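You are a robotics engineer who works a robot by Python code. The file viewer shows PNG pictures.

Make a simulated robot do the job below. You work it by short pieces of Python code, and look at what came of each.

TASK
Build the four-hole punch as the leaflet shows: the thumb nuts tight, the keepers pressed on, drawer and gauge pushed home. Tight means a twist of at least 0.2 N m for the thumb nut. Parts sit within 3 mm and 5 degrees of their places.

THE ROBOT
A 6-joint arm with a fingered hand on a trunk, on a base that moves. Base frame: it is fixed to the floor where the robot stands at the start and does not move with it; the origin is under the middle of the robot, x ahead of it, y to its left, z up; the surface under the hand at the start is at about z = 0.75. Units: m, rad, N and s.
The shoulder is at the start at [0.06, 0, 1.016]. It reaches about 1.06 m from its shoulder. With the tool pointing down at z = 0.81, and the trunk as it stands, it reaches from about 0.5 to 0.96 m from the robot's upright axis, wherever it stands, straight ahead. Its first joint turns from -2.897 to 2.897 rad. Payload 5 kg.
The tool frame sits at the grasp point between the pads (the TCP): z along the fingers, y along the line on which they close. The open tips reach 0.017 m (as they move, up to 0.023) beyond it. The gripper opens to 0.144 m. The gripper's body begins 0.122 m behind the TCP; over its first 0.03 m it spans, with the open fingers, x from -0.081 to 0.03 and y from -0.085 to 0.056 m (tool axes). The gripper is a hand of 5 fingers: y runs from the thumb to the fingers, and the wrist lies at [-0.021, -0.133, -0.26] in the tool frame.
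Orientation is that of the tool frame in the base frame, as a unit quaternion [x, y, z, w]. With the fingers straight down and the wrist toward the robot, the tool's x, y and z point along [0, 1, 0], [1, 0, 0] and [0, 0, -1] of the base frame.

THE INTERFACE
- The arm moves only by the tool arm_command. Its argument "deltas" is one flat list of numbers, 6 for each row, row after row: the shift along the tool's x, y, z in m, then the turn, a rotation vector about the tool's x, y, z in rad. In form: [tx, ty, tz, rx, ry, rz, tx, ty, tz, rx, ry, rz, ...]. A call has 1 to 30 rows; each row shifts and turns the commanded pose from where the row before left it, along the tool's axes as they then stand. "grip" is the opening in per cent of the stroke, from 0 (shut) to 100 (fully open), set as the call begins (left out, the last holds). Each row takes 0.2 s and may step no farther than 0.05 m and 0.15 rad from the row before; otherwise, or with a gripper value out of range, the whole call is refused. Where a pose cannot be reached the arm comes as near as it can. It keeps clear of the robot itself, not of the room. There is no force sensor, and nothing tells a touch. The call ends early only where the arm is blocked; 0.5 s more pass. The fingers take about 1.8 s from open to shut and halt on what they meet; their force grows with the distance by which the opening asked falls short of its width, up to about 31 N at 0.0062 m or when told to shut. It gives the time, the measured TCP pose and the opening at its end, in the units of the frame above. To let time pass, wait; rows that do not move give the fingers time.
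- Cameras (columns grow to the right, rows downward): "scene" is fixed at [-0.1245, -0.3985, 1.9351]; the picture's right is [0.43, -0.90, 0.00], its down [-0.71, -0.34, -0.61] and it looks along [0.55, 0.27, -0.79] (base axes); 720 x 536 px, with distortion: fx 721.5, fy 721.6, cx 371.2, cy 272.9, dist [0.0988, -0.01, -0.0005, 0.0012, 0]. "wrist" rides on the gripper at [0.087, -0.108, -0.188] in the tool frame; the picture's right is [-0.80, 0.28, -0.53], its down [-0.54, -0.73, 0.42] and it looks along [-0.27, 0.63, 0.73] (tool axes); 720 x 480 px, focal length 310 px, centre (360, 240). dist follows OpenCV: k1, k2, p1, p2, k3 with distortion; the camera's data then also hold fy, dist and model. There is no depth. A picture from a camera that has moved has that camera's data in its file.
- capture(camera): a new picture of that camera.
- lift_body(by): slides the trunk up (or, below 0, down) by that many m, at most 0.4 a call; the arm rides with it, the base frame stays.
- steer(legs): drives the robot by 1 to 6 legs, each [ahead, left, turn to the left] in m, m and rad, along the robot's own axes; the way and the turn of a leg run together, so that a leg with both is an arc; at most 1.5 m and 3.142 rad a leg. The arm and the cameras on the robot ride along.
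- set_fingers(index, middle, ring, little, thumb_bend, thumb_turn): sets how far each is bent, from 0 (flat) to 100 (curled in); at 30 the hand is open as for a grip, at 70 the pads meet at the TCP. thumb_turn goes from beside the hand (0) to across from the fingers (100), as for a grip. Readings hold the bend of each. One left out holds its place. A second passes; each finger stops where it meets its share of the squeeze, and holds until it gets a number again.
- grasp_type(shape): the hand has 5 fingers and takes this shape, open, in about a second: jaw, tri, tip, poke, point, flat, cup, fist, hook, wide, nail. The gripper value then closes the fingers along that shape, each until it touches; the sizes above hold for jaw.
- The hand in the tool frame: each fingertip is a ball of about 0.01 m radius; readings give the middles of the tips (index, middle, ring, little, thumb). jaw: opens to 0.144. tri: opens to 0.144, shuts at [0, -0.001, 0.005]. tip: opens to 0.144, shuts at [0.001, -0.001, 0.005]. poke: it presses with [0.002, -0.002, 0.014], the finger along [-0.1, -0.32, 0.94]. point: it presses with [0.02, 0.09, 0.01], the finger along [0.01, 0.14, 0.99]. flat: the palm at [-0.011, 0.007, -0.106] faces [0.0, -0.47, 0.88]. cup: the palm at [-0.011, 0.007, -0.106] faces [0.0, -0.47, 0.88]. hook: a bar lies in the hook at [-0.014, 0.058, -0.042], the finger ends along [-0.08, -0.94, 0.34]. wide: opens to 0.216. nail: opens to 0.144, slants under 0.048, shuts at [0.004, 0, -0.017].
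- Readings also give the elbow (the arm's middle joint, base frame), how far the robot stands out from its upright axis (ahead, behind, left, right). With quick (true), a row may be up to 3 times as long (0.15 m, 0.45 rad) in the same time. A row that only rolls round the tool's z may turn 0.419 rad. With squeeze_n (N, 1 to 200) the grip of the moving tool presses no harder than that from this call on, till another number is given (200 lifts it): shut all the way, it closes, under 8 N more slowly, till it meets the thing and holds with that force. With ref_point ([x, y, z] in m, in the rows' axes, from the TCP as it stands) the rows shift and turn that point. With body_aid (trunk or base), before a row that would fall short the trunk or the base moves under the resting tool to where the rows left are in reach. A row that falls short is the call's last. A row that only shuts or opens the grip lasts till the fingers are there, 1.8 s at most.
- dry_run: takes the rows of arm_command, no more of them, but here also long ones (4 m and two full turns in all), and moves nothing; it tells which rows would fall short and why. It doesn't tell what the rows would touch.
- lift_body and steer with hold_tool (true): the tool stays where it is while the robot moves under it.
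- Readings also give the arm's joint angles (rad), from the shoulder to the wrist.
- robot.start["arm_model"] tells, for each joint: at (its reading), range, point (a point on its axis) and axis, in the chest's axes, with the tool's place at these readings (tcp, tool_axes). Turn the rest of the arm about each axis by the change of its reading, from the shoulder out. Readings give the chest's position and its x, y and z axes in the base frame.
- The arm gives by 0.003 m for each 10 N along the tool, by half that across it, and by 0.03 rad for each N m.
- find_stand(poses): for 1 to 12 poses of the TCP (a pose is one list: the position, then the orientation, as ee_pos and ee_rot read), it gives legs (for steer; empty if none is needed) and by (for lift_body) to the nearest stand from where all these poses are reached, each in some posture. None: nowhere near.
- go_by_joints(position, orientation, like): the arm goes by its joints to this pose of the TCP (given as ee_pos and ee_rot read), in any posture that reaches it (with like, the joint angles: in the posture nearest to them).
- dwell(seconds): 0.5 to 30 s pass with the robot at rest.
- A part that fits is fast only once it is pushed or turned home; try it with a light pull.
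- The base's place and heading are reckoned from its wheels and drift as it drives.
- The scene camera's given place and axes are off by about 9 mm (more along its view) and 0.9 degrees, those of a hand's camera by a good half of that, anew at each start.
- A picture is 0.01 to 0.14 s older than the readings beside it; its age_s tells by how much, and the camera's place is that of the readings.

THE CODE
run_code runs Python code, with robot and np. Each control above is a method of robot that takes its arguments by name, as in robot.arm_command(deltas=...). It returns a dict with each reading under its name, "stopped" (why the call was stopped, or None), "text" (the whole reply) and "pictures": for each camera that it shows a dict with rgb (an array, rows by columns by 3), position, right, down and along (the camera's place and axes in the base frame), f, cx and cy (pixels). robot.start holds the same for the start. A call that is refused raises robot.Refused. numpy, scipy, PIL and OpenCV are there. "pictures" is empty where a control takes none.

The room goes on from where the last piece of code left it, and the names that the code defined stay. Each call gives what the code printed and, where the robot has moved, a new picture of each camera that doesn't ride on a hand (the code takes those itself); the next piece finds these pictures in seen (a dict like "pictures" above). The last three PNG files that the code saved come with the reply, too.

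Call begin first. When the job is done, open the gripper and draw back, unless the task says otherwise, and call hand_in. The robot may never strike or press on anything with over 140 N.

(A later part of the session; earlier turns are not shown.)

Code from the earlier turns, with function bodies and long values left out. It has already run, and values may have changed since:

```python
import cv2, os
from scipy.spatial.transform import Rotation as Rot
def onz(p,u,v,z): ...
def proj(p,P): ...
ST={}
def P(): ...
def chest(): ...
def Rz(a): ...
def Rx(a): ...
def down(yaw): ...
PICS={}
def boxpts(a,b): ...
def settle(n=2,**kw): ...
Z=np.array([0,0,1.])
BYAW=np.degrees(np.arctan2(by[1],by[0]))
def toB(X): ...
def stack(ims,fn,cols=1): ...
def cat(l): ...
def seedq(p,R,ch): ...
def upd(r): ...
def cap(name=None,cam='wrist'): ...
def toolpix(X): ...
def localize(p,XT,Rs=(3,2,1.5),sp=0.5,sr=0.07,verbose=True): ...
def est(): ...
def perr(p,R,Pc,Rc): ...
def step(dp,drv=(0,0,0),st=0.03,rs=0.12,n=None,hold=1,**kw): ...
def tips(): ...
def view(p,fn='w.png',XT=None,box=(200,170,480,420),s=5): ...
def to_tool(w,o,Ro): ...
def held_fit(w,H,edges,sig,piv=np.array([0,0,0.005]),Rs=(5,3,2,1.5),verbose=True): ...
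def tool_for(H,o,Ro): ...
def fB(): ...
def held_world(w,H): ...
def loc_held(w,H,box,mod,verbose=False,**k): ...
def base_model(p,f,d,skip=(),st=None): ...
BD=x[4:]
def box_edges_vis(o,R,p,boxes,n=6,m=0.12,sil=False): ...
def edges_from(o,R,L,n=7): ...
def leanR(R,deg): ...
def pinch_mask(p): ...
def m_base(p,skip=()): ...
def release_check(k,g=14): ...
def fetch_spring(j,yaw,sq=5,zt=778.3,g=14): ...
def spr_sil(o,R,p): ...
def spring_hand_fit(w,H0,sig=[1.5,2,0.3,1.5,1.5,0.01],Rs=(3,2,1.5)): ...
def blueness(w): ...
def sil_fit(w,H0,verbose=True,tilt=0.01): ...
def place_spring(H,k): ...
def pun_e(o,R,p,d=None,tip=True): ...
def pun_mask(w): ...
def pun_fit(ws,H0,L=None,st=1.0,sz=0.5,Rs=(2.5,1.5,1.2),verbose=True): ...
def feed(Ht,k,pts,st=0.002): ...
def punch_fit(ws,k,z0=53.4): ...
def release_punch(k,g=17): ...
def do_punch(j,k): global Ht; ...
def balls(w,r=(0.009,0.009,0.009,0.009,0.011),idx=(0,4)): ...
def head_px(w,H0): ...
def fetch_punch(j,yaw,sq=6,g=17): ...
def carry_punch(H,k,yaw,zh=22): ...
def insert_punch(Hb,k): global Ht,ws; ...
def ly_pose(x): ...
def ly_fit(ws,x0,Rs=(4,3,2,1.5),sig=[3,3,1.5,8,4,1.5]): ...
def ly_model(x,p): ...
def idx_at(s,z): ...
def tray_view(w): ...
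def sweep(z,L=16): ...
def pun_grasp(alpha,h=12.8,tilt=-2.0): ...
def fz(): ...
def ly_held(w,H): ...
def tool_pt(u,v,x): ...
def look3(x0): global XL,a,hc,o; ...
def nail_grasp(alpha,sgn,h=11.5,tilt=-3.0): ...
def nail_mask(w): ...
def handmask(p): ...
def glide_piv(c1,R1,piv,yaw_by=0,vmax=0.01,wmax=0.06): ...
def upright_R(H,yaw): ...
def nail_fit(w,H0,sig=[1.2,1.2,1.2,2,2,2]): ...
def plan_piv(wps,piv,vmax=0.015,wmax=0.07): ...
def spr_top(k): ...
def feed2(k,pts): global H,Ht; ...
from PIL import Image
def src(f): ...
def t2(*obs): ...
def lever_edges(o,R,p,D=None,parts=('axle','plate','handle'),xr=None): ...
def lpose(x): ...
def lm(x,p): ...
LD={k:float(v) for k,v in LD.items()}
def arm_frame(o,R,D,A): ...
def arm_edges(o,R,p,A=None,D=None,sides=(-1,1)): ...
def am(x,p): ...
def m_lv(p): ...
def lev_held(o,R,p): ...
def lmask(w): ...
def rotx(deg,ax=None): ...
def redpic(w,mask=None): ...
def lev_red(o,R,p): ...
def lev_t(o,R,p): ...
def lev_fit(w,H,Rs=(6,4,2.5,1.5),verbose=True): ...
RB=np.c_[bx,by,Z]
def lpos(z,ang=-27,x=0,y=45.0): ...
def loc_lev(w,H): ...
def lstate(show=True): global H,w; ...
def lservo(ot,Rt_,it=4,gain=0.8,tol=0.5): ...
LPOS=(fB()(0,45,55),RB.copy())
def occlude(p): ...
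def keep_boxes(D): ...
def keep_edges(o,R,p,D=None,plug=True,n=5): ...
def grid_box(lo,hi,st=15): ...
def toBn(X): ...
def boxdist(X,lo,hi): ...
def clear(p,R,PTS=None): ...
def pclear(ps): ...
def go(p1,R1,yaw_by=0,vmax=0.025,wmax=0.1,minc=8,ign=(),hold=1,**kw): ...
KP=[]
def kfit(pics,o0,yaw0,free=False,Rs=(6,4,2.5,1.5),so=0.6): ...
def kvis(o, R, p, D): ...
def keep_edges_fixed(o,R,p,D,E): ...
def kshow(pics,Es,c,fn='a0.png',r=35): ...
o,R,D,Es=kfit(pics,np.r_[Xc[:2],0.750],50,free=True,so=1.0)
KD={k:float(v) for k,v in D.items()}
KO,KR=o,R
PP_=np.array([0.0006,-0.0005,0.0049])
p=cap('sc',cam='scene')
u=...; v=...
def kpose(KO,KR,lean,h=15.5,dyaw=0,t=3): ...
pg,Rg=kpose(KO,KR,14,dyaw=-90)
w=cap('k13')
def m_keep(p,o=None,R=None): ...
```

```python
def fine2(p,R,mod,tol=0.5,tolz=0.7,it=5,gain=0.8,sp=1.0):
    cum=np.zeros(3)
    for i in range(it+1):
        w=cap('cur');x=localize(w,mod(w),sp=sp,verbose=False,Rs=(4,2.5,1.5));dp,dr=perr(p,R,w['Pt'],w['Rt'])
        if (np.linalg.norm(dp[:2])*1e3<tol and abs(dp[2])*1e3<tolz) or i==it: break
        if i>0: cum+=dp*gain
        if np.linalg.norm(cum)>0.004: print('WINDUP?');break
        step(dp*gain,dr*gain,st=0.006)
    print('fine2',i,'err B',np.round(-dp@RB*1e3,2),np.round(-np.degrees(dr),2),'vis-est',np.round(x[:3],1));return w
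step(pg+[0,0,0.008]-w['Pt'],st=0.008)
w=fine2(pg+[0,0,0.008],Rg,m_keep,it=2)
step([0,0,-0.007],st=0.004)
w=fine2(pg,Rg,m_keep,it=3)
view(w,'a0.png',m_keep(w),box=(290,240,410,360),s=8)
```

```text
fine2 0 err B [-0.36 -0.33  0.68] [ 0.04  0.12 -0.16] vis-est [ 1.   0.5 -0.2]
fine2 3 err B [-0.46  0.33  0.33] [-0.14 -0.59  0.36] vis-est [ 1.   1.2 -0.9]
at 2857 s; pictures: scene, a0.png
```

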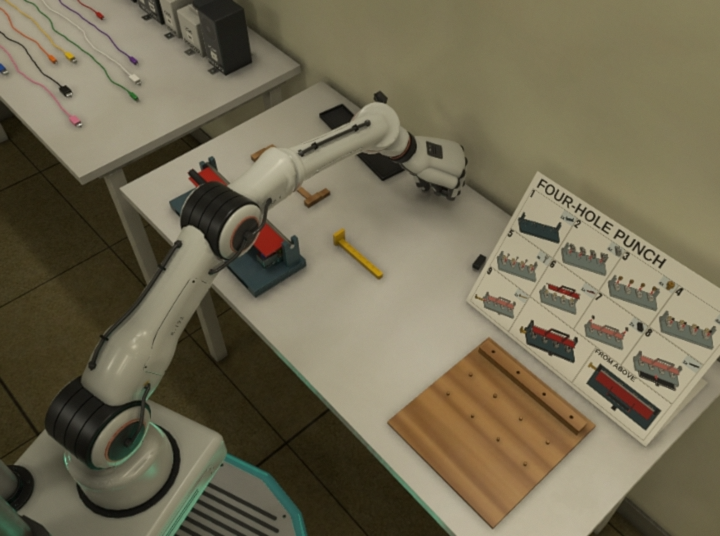

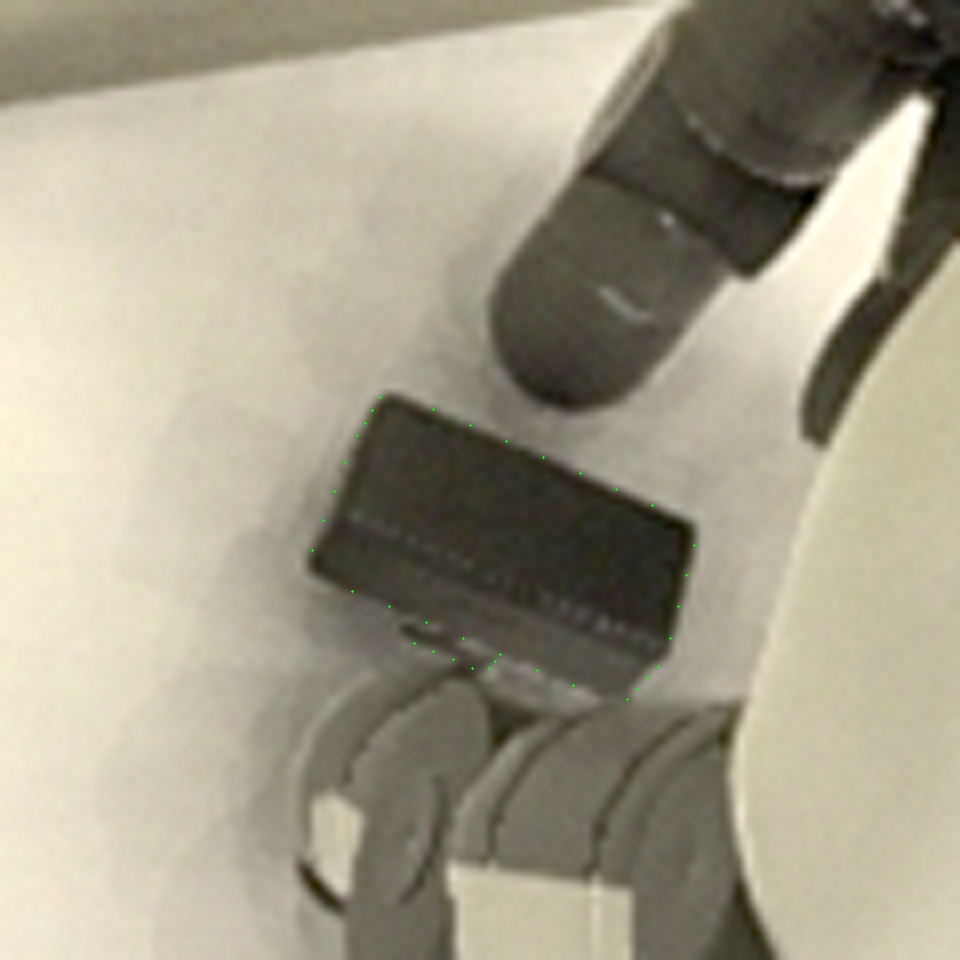

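```python
HK=to_tool(w,KO,KR);PICS['kg0']=w
settle(2,grip=14,squeeze_n=5);settle(6,grip=0,squeeze_n=5);print(ST['gripper_width'],tips())
w1=cap('kg1')
step([0,0,0.02],st=0.005,hold=2);print(ST['gripper_width'],tips())
w=cap('kg2')
def kmask(w):
    m=pinch_mask(w);t=np.array(w['st']['fingertips'][0]);a=toolpix(t)[0];b=toolpix(t+[0,0.004,-0.028])[0];I=lambda x:tuple(np.round(x).astype(int).tolist())
    cv2.line(m,I(a),I(b),0,28);return m
def keep_fit(w,H,sig=[2,1,2,3,15,3],Rs=(4,3,2,1.5),verbose=True):
    q=dict(w);q['mask']=kmask(w)
    for Rr in(Rs[:2],Rs[2:]):
        o,R=held_world(q,H);E=kvis(o,R,q,KD)
        H,XT=held_fit(q,H,lambda o,R,p:keep_edges_fixed(o,R,p,KD,E),sig,Rs=Rr,verbose=verbose)
    return H,XT
H1,E1=keep_fit(w1,HK);H,E=keep_fit(w,H1)
ims=[]
for p,e in((w1,E1),(w,E)):
    view(p,'x.png',e,box=(290,240,410,360),s=6);ims.append(np.array(Image.open('x.png').convert('RGB')))
stack(ims,'a0.png',2)
```

```text
0.0133 [[2.7, 15.6, 4.1], [-12.4, -4.4, -80.7], [-0.9, -17.5, 4.3]]
0.0133 [[2.7, 15.6, 4.1], [-12.4, -4.4, -80.7], [-0.9, -17.5, 4.3]]
[ 0.82  0.79 -1.89  0.38 -5.   -0.11] sd [0.51 0.62 1.06 2.71 2.12 1.58] n 13 med 0.25
[-0.04 -0.02  0.05 -0.12 -0.21 -0.08] sd [0.53 0.63 1.1  2.75 2.44 1.86] n 12 med 0.22
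[-0.02  0.02  0.03  0.52  3.58 -1.43] sd [0.45 0.6  1.06 2.78 2.37 1.71] n 12 med 0.10
[ 0.08 -0.14 -0.3   0.52  3.03 -1.01] sd [0.43 0.6  1.06 2.81 2.5  1.64] n 12 med 0.09
at 2862 s; pictures: scene, x.png, a0.png
```

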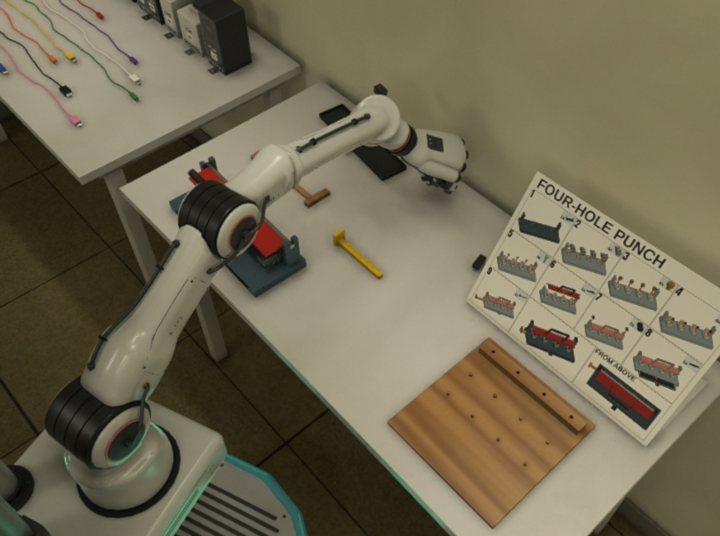

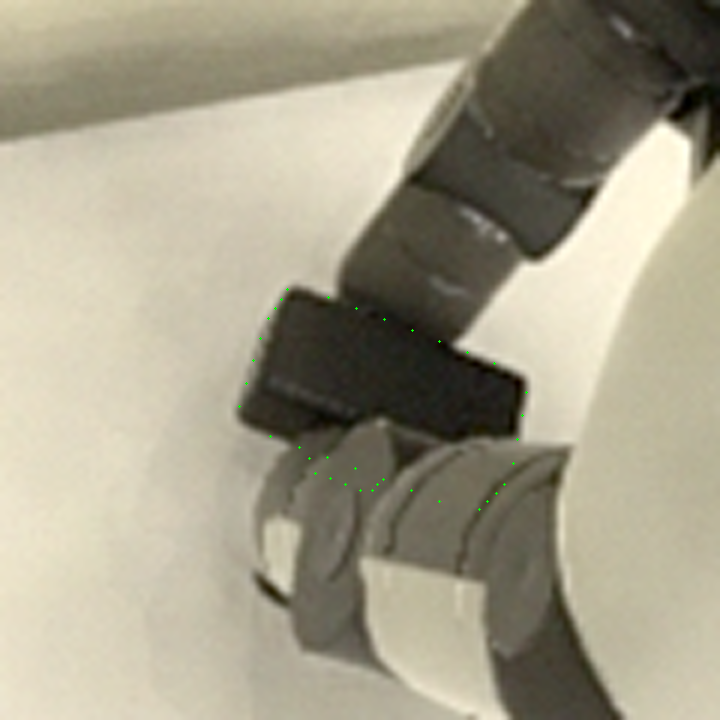

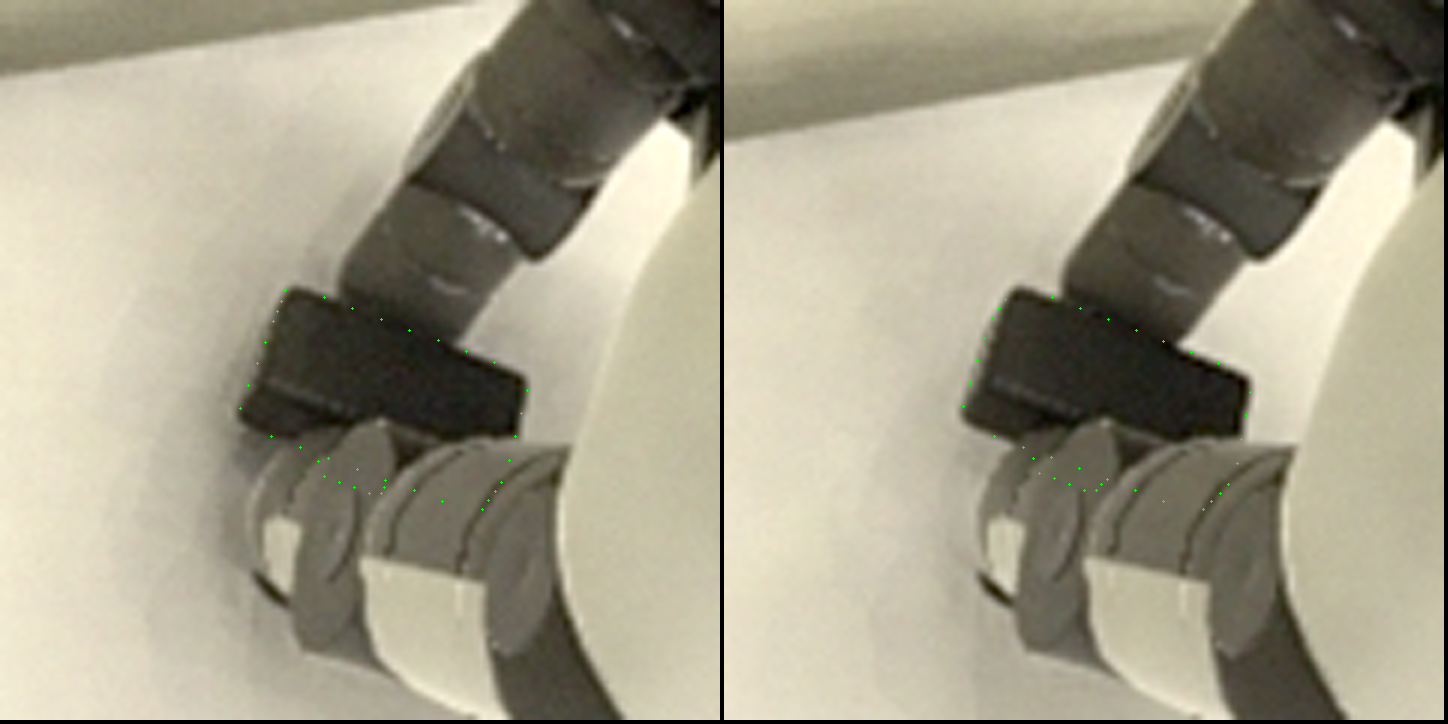

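```python
H,E=keep_fit(w,HK,sig=[2,1.5,1,1.2,1.5,2])
print(np.round(H[0]*1e3,1),np.round(HK[0]*1e3,1))
p0,R0=est()
go(fB()(200,330,90),R0)
# keeper's heading is 51.6 now; turn by +128.4 -> 180
Rk=RB@Rz(180);ot=fB()(152,45,92);pt,Rt_=tool_for(H,ot,Rk);print(np.round(Rt_[:,1]@RB,2),np.round(Rt_[:,2]@RB,2),seedq(pt,Rt_,chest()),clear(pt,Rt_))
go(fB()(200,130,150),Rz(60)@R0,yaw_by=60,wmax=0.08)
print(ST['gripper_width'])
go(pt+[0,0,0.015],Rt_,yaw_by=68,wmax=0.08)
print(ST['gripper_width'])
w=cap('cur');view(w,'a0.png',m_base(w),box=(0,0,720,480),s=2)
```

```text
[ 0.26  1.32 -0.81  0.26  0.05 -2.22] sd [0.35 0.5  0.83 1.17 1.25 1.09] n 12 med 0.17
[ 0.08 -0.14 -0.27  0.05  0.25 -0.43] sd [0.36 0.51 0.85 1.17 1.26 1.12] n 12 med 0.10
[-3.6 -0.1 19. ] [-3.9 -1.4 20.1]
go n 8 e 0.0000 dq 0.09 q5 0.80 {'wall': 15, 'leaf': 143, 'stand': 177, 'handle': 163, 'table': 20}
[-1.    0.05  0.05] [-0.06 -0.24 -0.97] (array([ 0.3786,  0.3372,  0.    ,  1.6071,  0.1944,  1.7237, -2.1317]), np.float64(2.811696421729941e-13)) {'wall': np.float64(310.81268628402427), 'leaf': np.float64(255.97397084671852), 'stand': np.float64(279.83825521506344), 'handle': np.float64(40.76825574251833), 'table': np.float64(115.53478937986304)}
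go n 21 e 0.0000 dq 0.22 q5 0.50 {'wall': 116, 'leaf': 153, 'stand': 193, 'handle': 148, 'table': 97}
0.011
go n 25 e 0.0000 dq 0.07 q5 0.85 {'wall': 274, 'leaf': 237, 'stand': 258, 'handle': 41, 'table': 131}
0.011
at 2874 s; pictures: scene, a0.png
```

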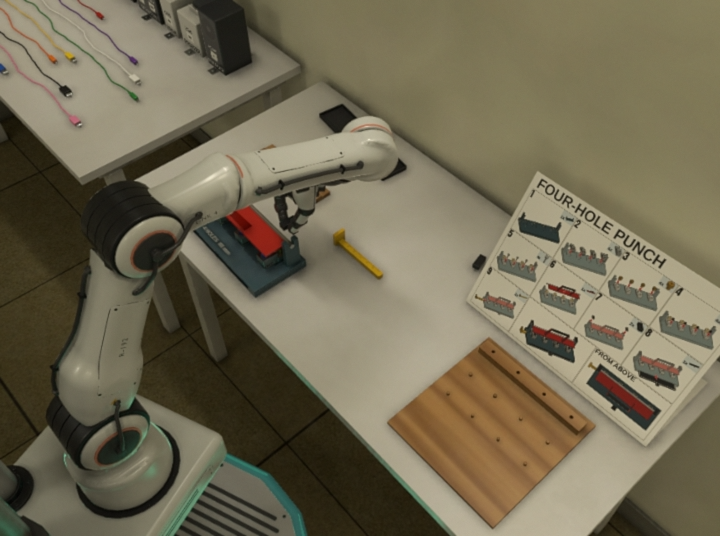

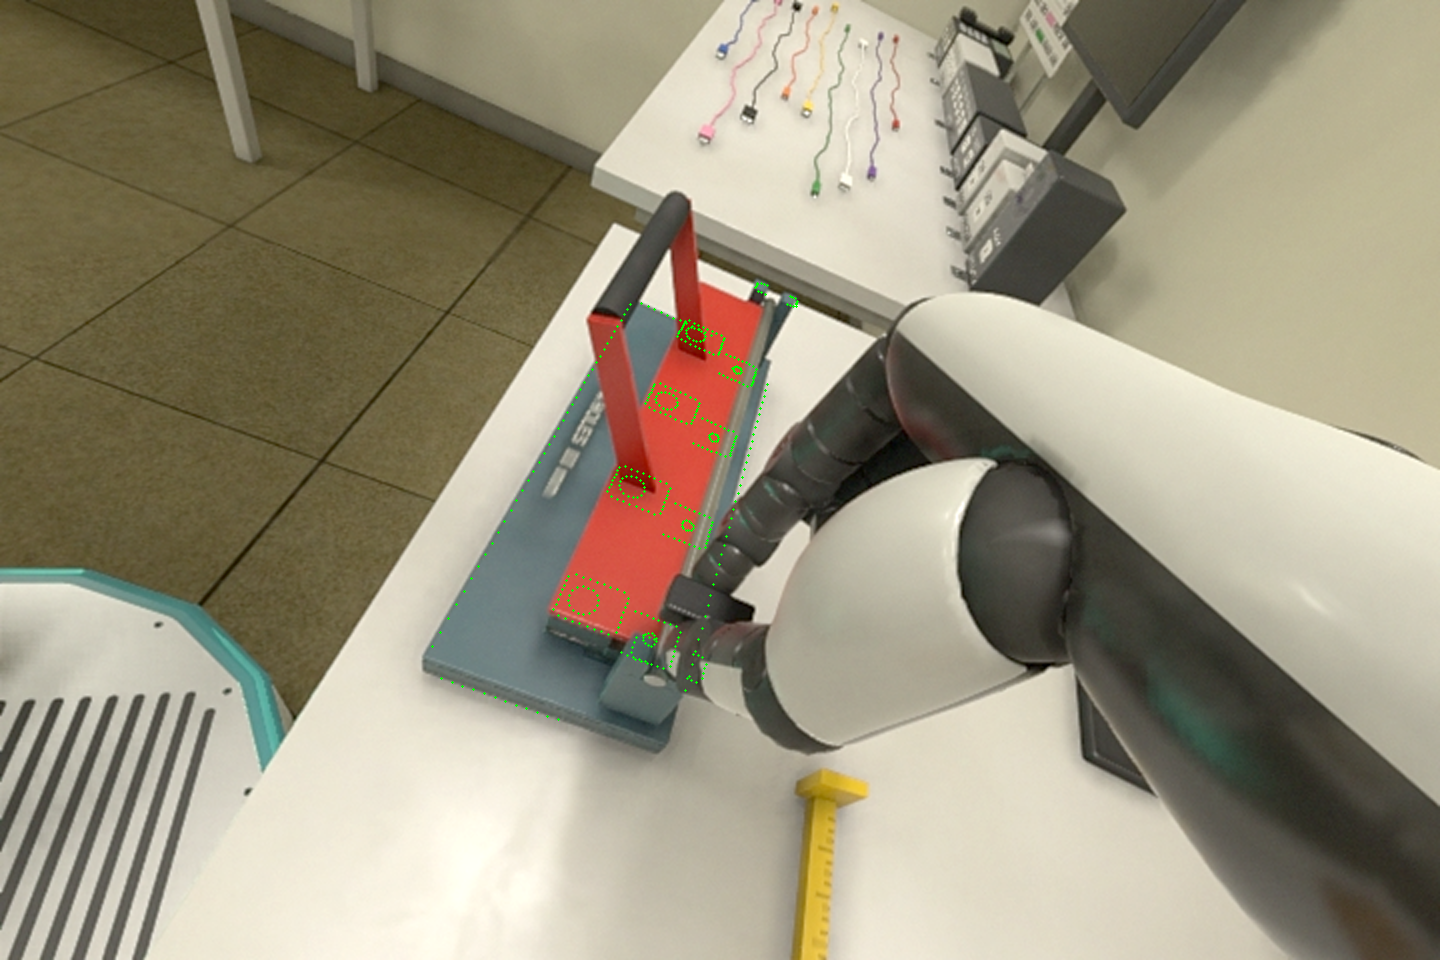

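```python
print(tips())
KBOX=boxpts([-8,-17,0],[8,17,20])*1e-3
def m_post(p,s):
    # silhouette edges of the lower part of a post
    b=([146.07,28.15,2],[157.8,61.8,48],[(2,0),(2,1)]) if s>0 else ([-157.8,28.15,2],[-146.07,61.8,48],[(2,0),(2,1)])
    return edges_from(fB()(0,0,0),RB,box_edges_vis(fB()(0,0,0),RB,p,[b],sil=True),6)
def m_b2(p):
    occlude(p);return base_model(p,fB(),BD,st=dict(posts=True,holes=[],studs=[],heads=[]))
x=loc_held(w,H,KBOX,m_b2,verbose=True,Rs=(6,4,2.5,1.5),sp=1.5,sr=0.15)
H2,E=keep_fit(w,H,sig=[2,1.5,1,2,6,2])
view(w,'a0.png',cat([m_b2(w),E,lever_edges(*LPOS,w),m_post(w,1)]),box=(200,80,440,400),s=4)
ims=[]
for p in(PICS['kg2'],w):
    view(p,'x.png',None,box=(290,240,410,360),s=6);ims.append(np.array(Image.open('x.png').convert('RGB')))
stack(ims,'a1.png',2)
```

```text
[[0.6, 16.1, 6.0], [-12.4, -4.4, -80.7], [1.1, -16.2, 4.8]]
Traceback (most recent call last):
  File "code36", line 26, in loc_held
    m0=w['mask'];o,R=held_world(w,H);maskout(w,o+box@R.T);x=localize(w,mod(w),verbose=verbose,**k);w['mask']=m0;return x
                                                            ~~~~~~~~^^^^^^^^^^^^^^^^^^^^^^^^^^^^^^
  File "code31", line 38, in localize
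    x=efit(model,np.zeros(6),[p],sig=[sp]*3+[sr]*3,Rs=Rs,verbose=verbose)
  File "code25", line 33, in efit
    E=[find_edges(p,*model(x,p),R) for p in pics]
       ~~~~~~~~~~^^^^^^^^^^^^^^^^^
  File "code25", line 15, in find_edges
    uv=proj(p,X);t=proj(p,X+T*1e-4)-uv;t/=np.linalg.norm(t,axis=1,keepdims=True)+1e-12;n=np.c_[-t[:,1],t[:,0]]
                          ~^~~~~~~
ValueError: operands could not be broadcast together with shapes (2,40,3) (2,36,3)
at 2874 s; pictures: none, as the robot has not moved
```

```python
def m_b2(p):
    occlude(p);return cat(base_model(p,fB(),BD,st=dict(posts=True,holes=[],studs=[],heads=[])))
w=cap('cur')
x=loc_held(w,H,KBOX,m_b2,verbose=True,Rs=(6,4,2.5,1.5),sp=1.5,sr=0.15)
H2,E=keep_fit(w,H,sig=[2,1.5,1,2,6,2])
view(w,'a0.png',cat([m_b2(w),E,lever_edges(*LPOS,w),m_post(w,1)]),box=(200,80,440,400),s=4)
ims=[]
for p in(PICS['kg2'],w):
    view(p,'x.png',None,box=(290,240,410,360),s=6);ims.append(np.array(Image.open('x.png').convert('RGB')))
stack(ims,'a1.png',2)
```

```text
[ 1.76 -0.54 -0.62 -0.05  0.05 -0.03] sd [0.37 0.22 0.6  0.11 0.12 0.05] n 82 med 0.07
[ 0.22  0.03 -0.06 -0.56 -0.11  1.19] sd [0.36 0.5  0.82 1.91 2.01 1.29] n 11 med 0.11
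[ 0.12 -0.09 -0.08 -0.29 -0.42  0.5 ] sd [0.37 0.51 0.83 1.91 2.03 1.3 ] n 11 med 0.09
at 2874 s; pictures: a0.png, x.png, a1.png
```

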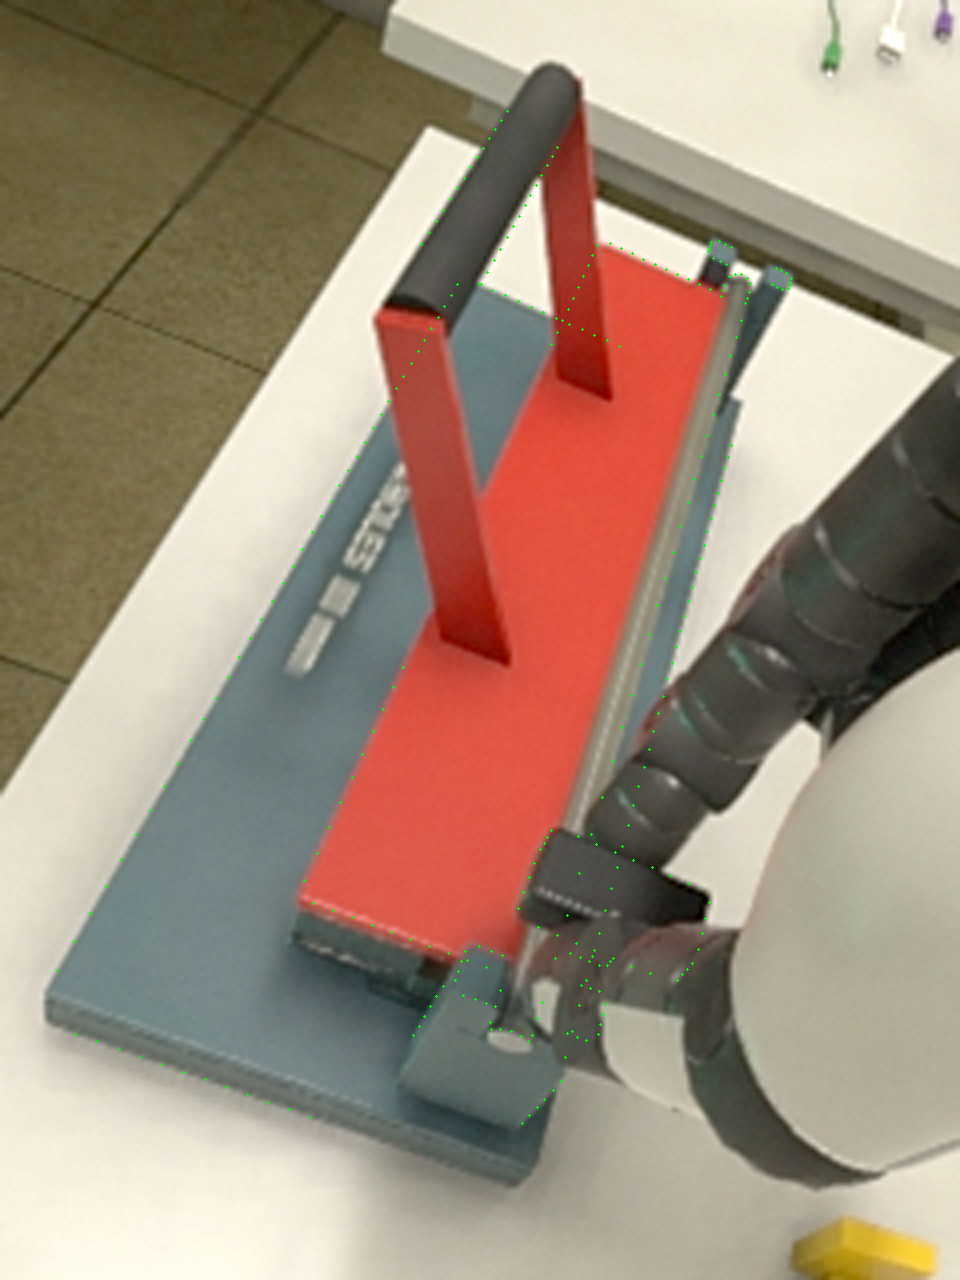

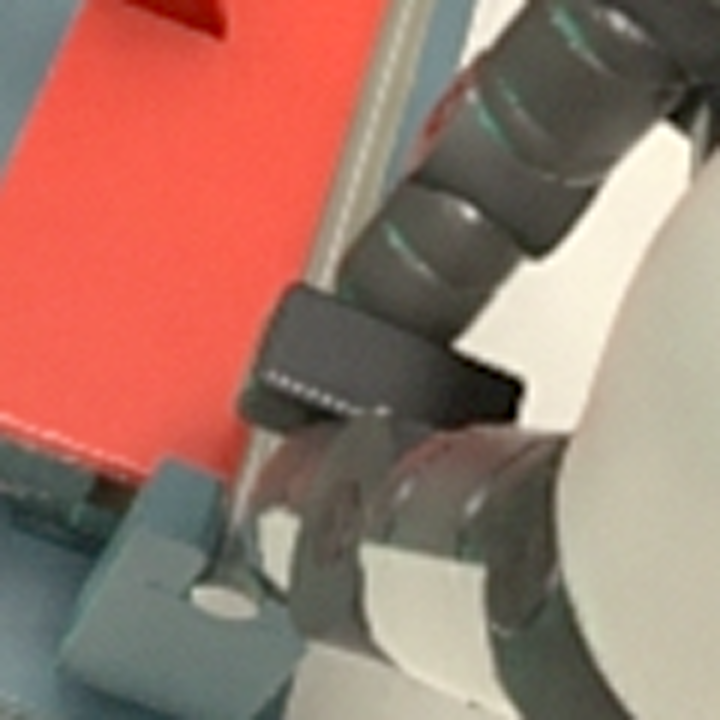

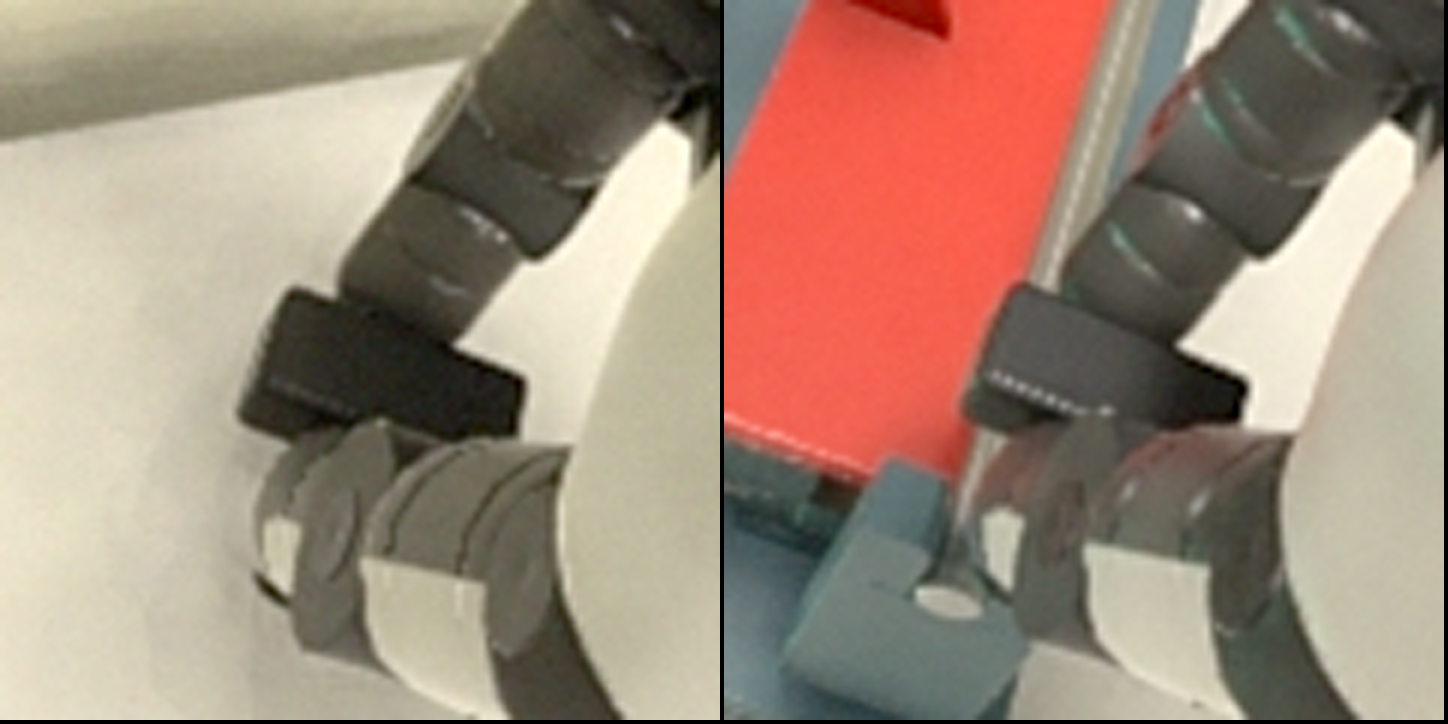

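```python
def m_b3(p):
    o,R=LPOS;f=lambda x,y,z:o+R@np.array([x+0.4,y,z])*1e-3;D=LD
    return cat([m_b2(p),m_post(p,1),m_post(p,-1)])
def kstate(refit=False):
    global w,H
    w=cap('cur');x=loc_held(w,H,KBOX,m_b3,Rs=(4,2.5,1.5),sp=1.2,sr=0.1)
    if refit: H,_=keep_fit(w,H,sig=[2,1.5,1,2,4,2],verbose=False)
    o,R=held_world(w,H);print('o',np.round(toB(o),1),'rot',np.round(np.degrees(Rot.from_matrix(R@Rk.T).as_rotvec())@RB,1),'vis-est',np.round(x[:3]@RB,1),'w',ST['gripper_width']);return o,R
def kservo(ot,it=4,tol=0.45,gain=0.8):
    for i in range(it+1):
        o,R=kstate();dp=ot-o;dr=Rot.from_matrix(Rk@R.T).as_rotvec()
        if (np.linalg.norm(dp[:2])*1e3<tol and abs(dp[2])<0.001 and np.linalg.norm(dr)<0.015) or i==it: break
        g=1 if np.linalg.norm(dp)>0.003 else gain
        step(g*(dp+np.cross(dr,w['Pt']-o)),g*dr,st=0.008)
    return o,R
H=(H[0]*0.5+H2[0]*0.5,H[1]@Rot.from_rotvec(0.5*Rot.from_matrix(H[1].T@H2[1]).as_rotvec()).as_matrix())
kservo(fB()(152,45,78),it=1)
o,R=kservo(fB()(152,45,71.5))
view(w,'a0.png',cat([m_b3(w),m_keep(w,o,R)]),box=(280,250,410,380),s=8)
```

```text
o [153.3  47.2 106.3] rot [ 0.4  0.  -1. ] vis-est [-0.2  1.8 -0.7] w 0.011
o [151.8  44.   76.6] rot [ 0. -0.  0.] vis-est [ 0.   2.  -0.1] w 0.011
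o [151.8  44.   76.6] rot [ 0. -0.  0.] vis-est [ 0.   2.  -0.1] w 0.011
o [152.1  45.9  71.7] rot [ 0.1 -0.   0. ] vis-est [-0.3  1.8 -0.2] w 0.011
o [151.8  45.1  71.7] rot [ 0.2 -0.1  0.1] vis-est [ 0.1  1.9 -0.1] w 0.011
at 2876 s; pictures: scene, a0.png
```

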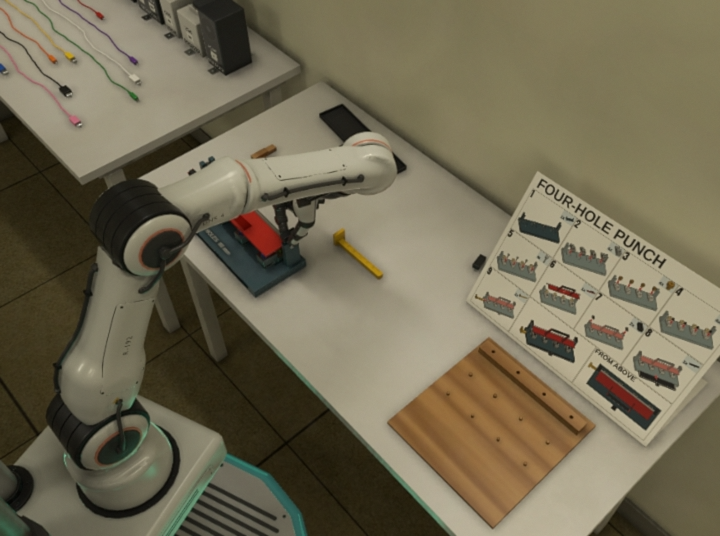

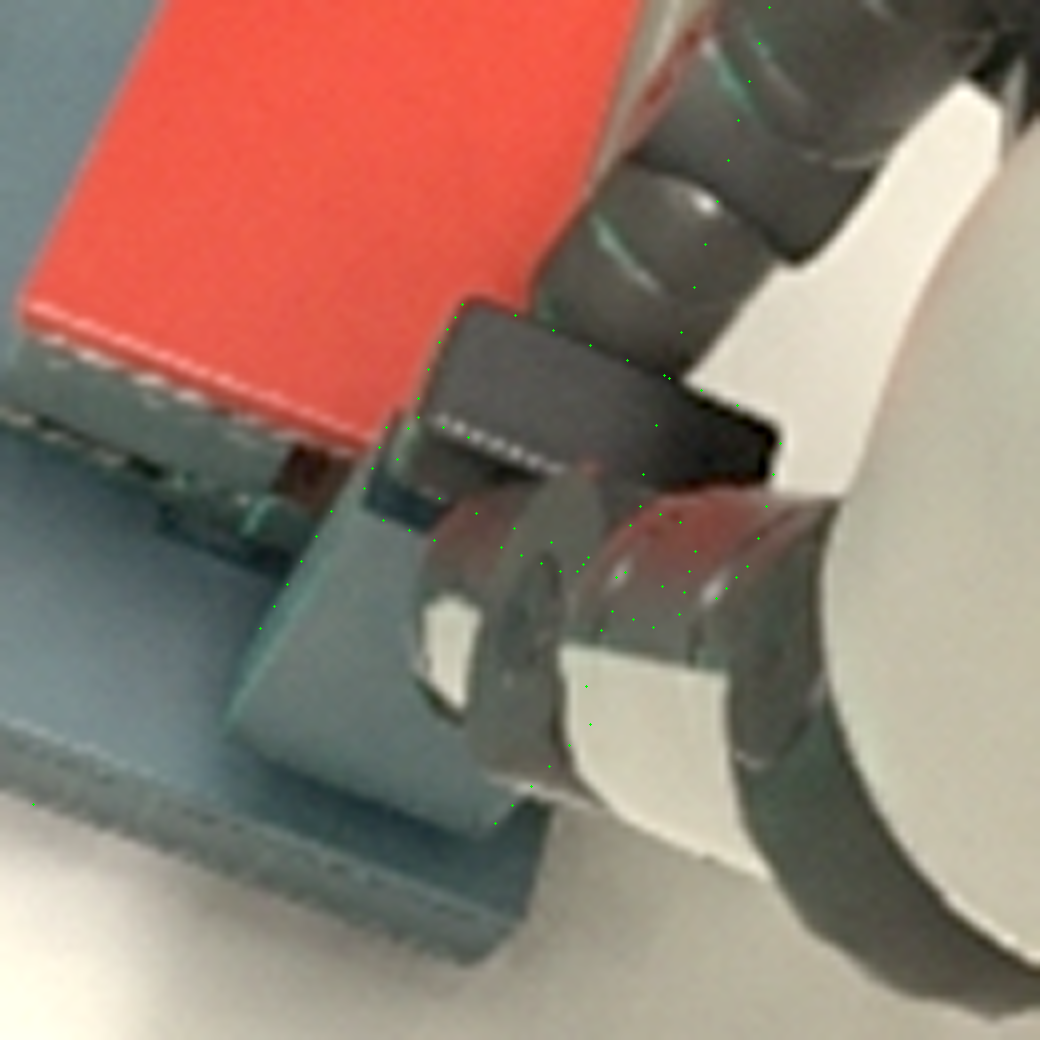

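```python
z0=toB(o)[2];cmd=0;ims=[]
for k in range(4):
    dxy=(fB()(152,45,0)-o)*[1,1,0]*0.5
    step(dxy+[0,0,-0.0025],st=0.0015,hold=2);cmd+=2.5
    o,R=kstate();Hn,E=keep_fit(w,H,sig=[2,1.5,2,2,6,2],verbose=False)
    print(' cmd',cmd,'lag %.1f'%(toB(o)[2]-(z0-cmd)),'slip',np.round((Hn[0]-H[0])*1e3,1),np.round(np.degrees(Rot.from_matrix(Hn[1]@H[1].T).as_rotvec()),1))
    view(w,'x.png',E,box=(290,250,400,360),s=5);ims.append(np.array(Image.open('x.png').convert('RGB')))
    if toB(o)[2]-(z0-cmd)>1.5: break
stack(ims,'a0.png',2)
```

```text
o [152.   44.8  68.9] rot [ 0.2 -0.1  0. ] vis-est [-0.1  2.  -0.1] w 0.011
 cmd 2.5 lag -0.4 slip [-0.6 -0.6 -0.5] [ 0.4 -2.8 -0.5]
o [150.8  44.6  66.5] rot [ 0.1 -0.1  0.1] vis-est [-0.4  1.9 -0. ] w 0.011
 cmd 5.0 lag -0.3 slip [-0.2 -0.6 -0.8] [-0.3 -2.3  0.8]
o [152.6  44.1  63.9] rot [ 0.1 -0.   0. ] vis-est [0.2 2.1 0.1] w 0.0119
 cmd 7.5 lag -0.4 slip [-1.1 -0.1 -0.2] [ 0.7 -3.5 -2.7]
o [152.   44.4  62.1] rot [ 0.1 -0.   0. ] vis-est [ 0.2  1.8 -0.6] w 0.0096
 cmd 10.0 lag 0.4 slip [-0.7  0.2 -0.2] [-0.3 -3.1  0.2]
at 2880 s; pictures: scene, x.png, a0.png
```

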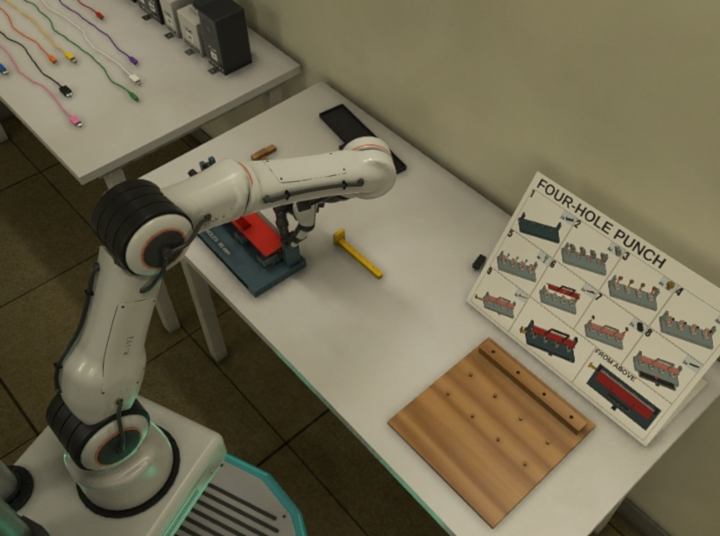

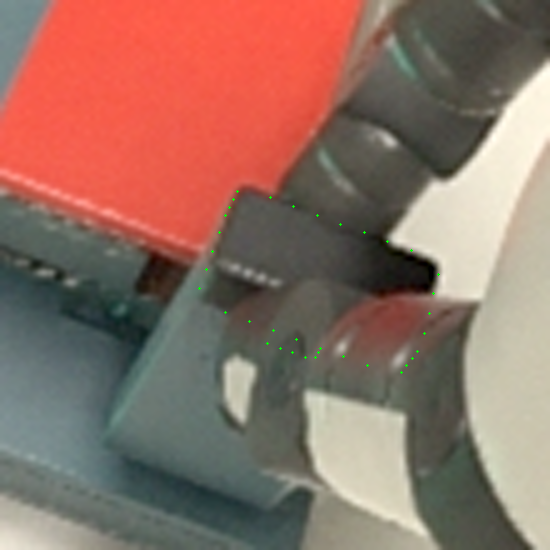

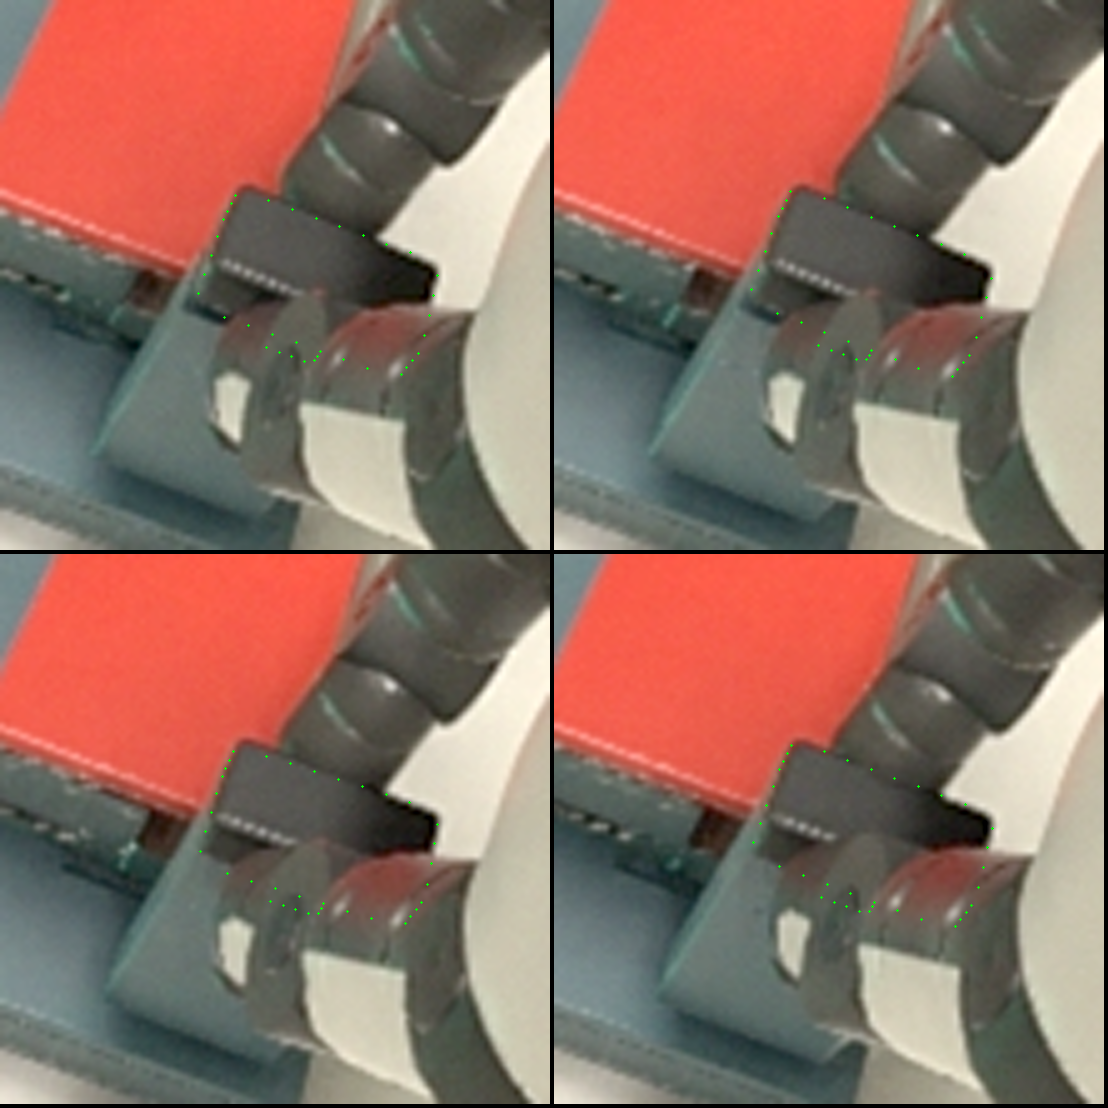

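```python
step([0,0,0.0005],hold=1)
settle(3,grip=14);settle(2,grip=22)
step([0,0,0.03],st=0.008)
go(fB()(185,95,105),down(BYAW+85)@Rx(-20))
w=cap('kr1');localize(w,m_b3(w),Rs=(5,3,2,1.5),sp=1.2,sr=0.1)
KS=(fB()(152,45,60.9),RB.copy())
u,v=proj(w,KS[0])[0];view(w,'a0.png',cat([m_b3(w),m_keep(w,*KS)]),box=(int(u-50),int(v-55),int(u+50),int(v+45)),s=9)
view(w,'a1.png',None,box=(int(u-50),int(v-55),int(u+50),int(v+45)),s=9)
```

```text
go n 7 e 0.0000 dq 0.08 q5 1.63 {'wall': 311, 'leaf': 216, 'stand': 223, 'handle': 39, 'table': 102}
[ 1.21 -0.77 -0.71  0.05  0.01 -0.04] sd [0.19 0.19 0.31 0.05 0.07 0.03] n 94 med 0.06
at 2886 s; pictures: scene, a0.png, a1.png
```

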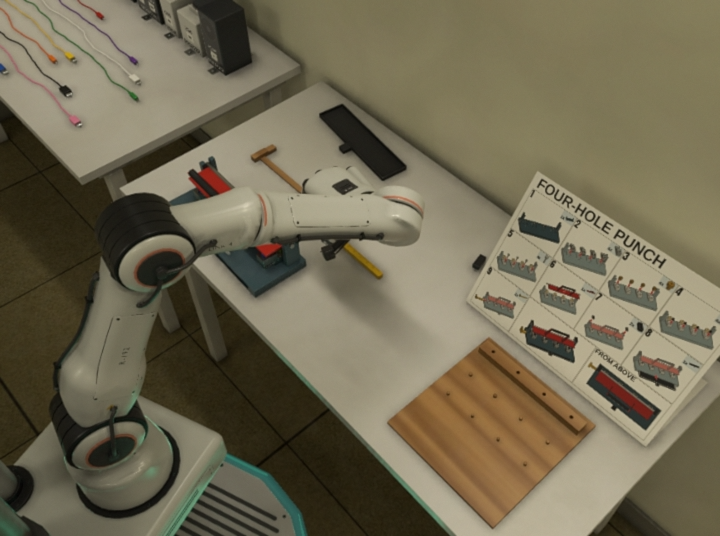

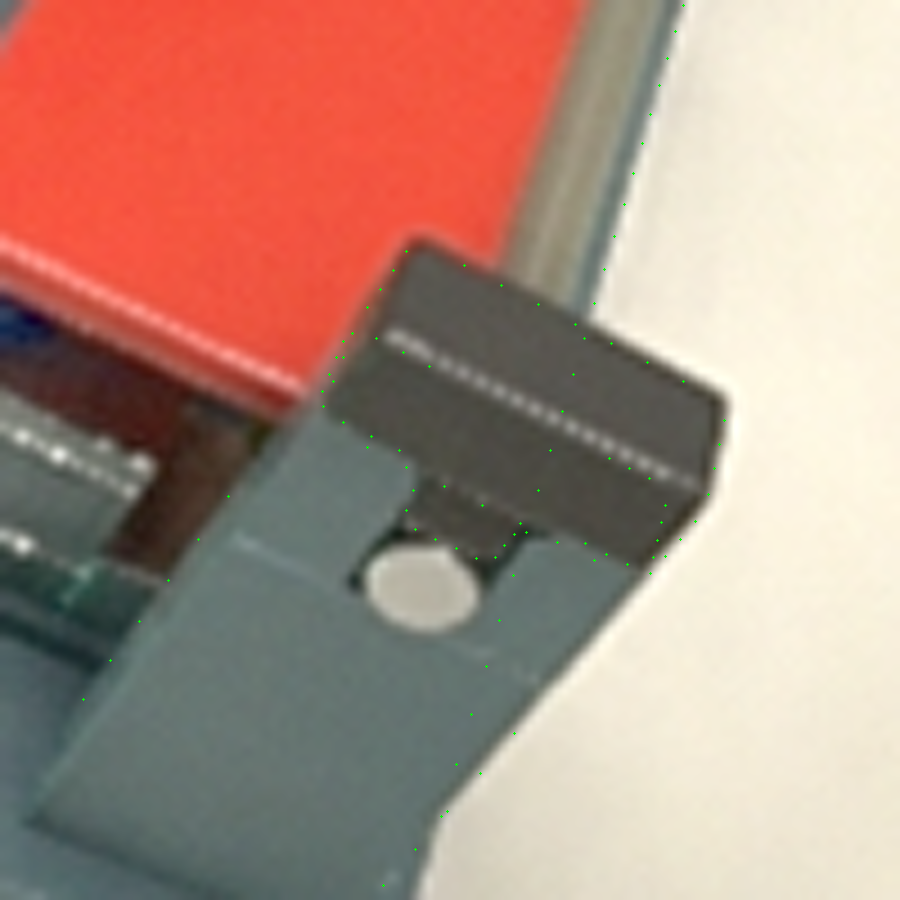

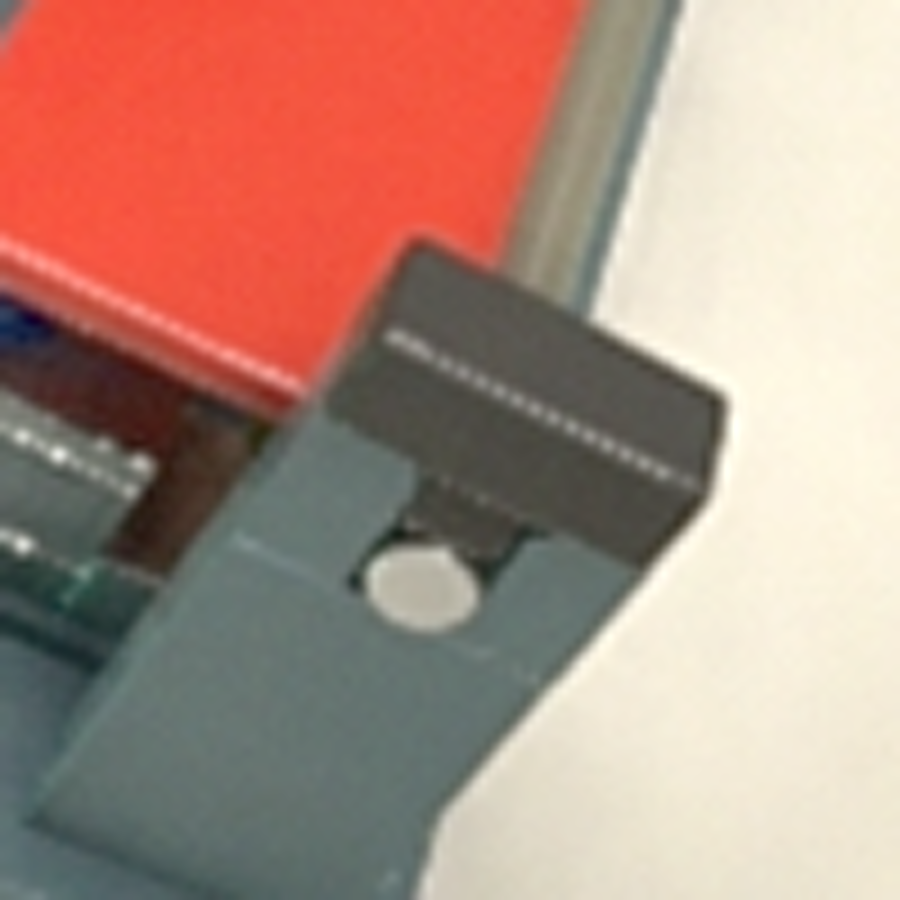

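```python
step([0,0,0.015])
upd(robot.grasp_type(shape='poke'));print(ST['shape'],(np.array(ST['fingertips'])*1e3).round(1),ST['bend'])
FD=np.array([-0.1,-0.32,0.94]);FD/=np.linalg.norm(FD)
def pokeR(yaw,frac=1.0,d=None):
    R=down(yaw);d=-Z if d is None else d;f=R@FD;ax=np.cross(f,d);ang=np.arctan2(np.linalg.norm(ax),f@d)
    return Rot.from_rotvec(ax/np.linalg.norm(ax)*ang*frac).as_matrix()@R
Rp=pokeR(BYAW+70,0.8);BC=np.array(ST['fingertips'][0])
ctop=fB()(152,45,80.3)
go(ctop+[0,0,0.0095+0.012]-Rp@BC,Rp)
w=cap('cur');x=localize(w,m_b3(w),Rs=(4,2.5,1.5),sp=1.2,sr=0.1)
view(w,'a0.png',cat([m_b3(w),m_keep(w,*KS),balls(w,idx=(0,))]),box=(260,200,440,400),s=5)
print(np.round(toB(w['Pt']+w['Rt']@BC),1))
```

```text
poke [[  3.4   4.2   5.4]
 [-12.2  -5.4 -60. ]
 [-34.6 -11.  -69.6]
 [-53.8 -12.1 -79.7]
 [ 13.3  -1.2 -54.3]] [70.0, 90.0, 92.0, 93.0, 100.0, 96.0]
go n 5 e 0.0000 dq 0.10 q5 1.32 {'wall': 318, 'leaf': 222, 'stand': 230, 'handle': 51, 'table': 105}
[ 1.26  0.14 -0.26 -0.07  0.02 -0.05] sd [0.34 0.13 0.44 0.06 0.09 0.06] n 57 med 0.13
[151.7  45.  102.8]
at 2890 s; pictures: scene, a0.png
```

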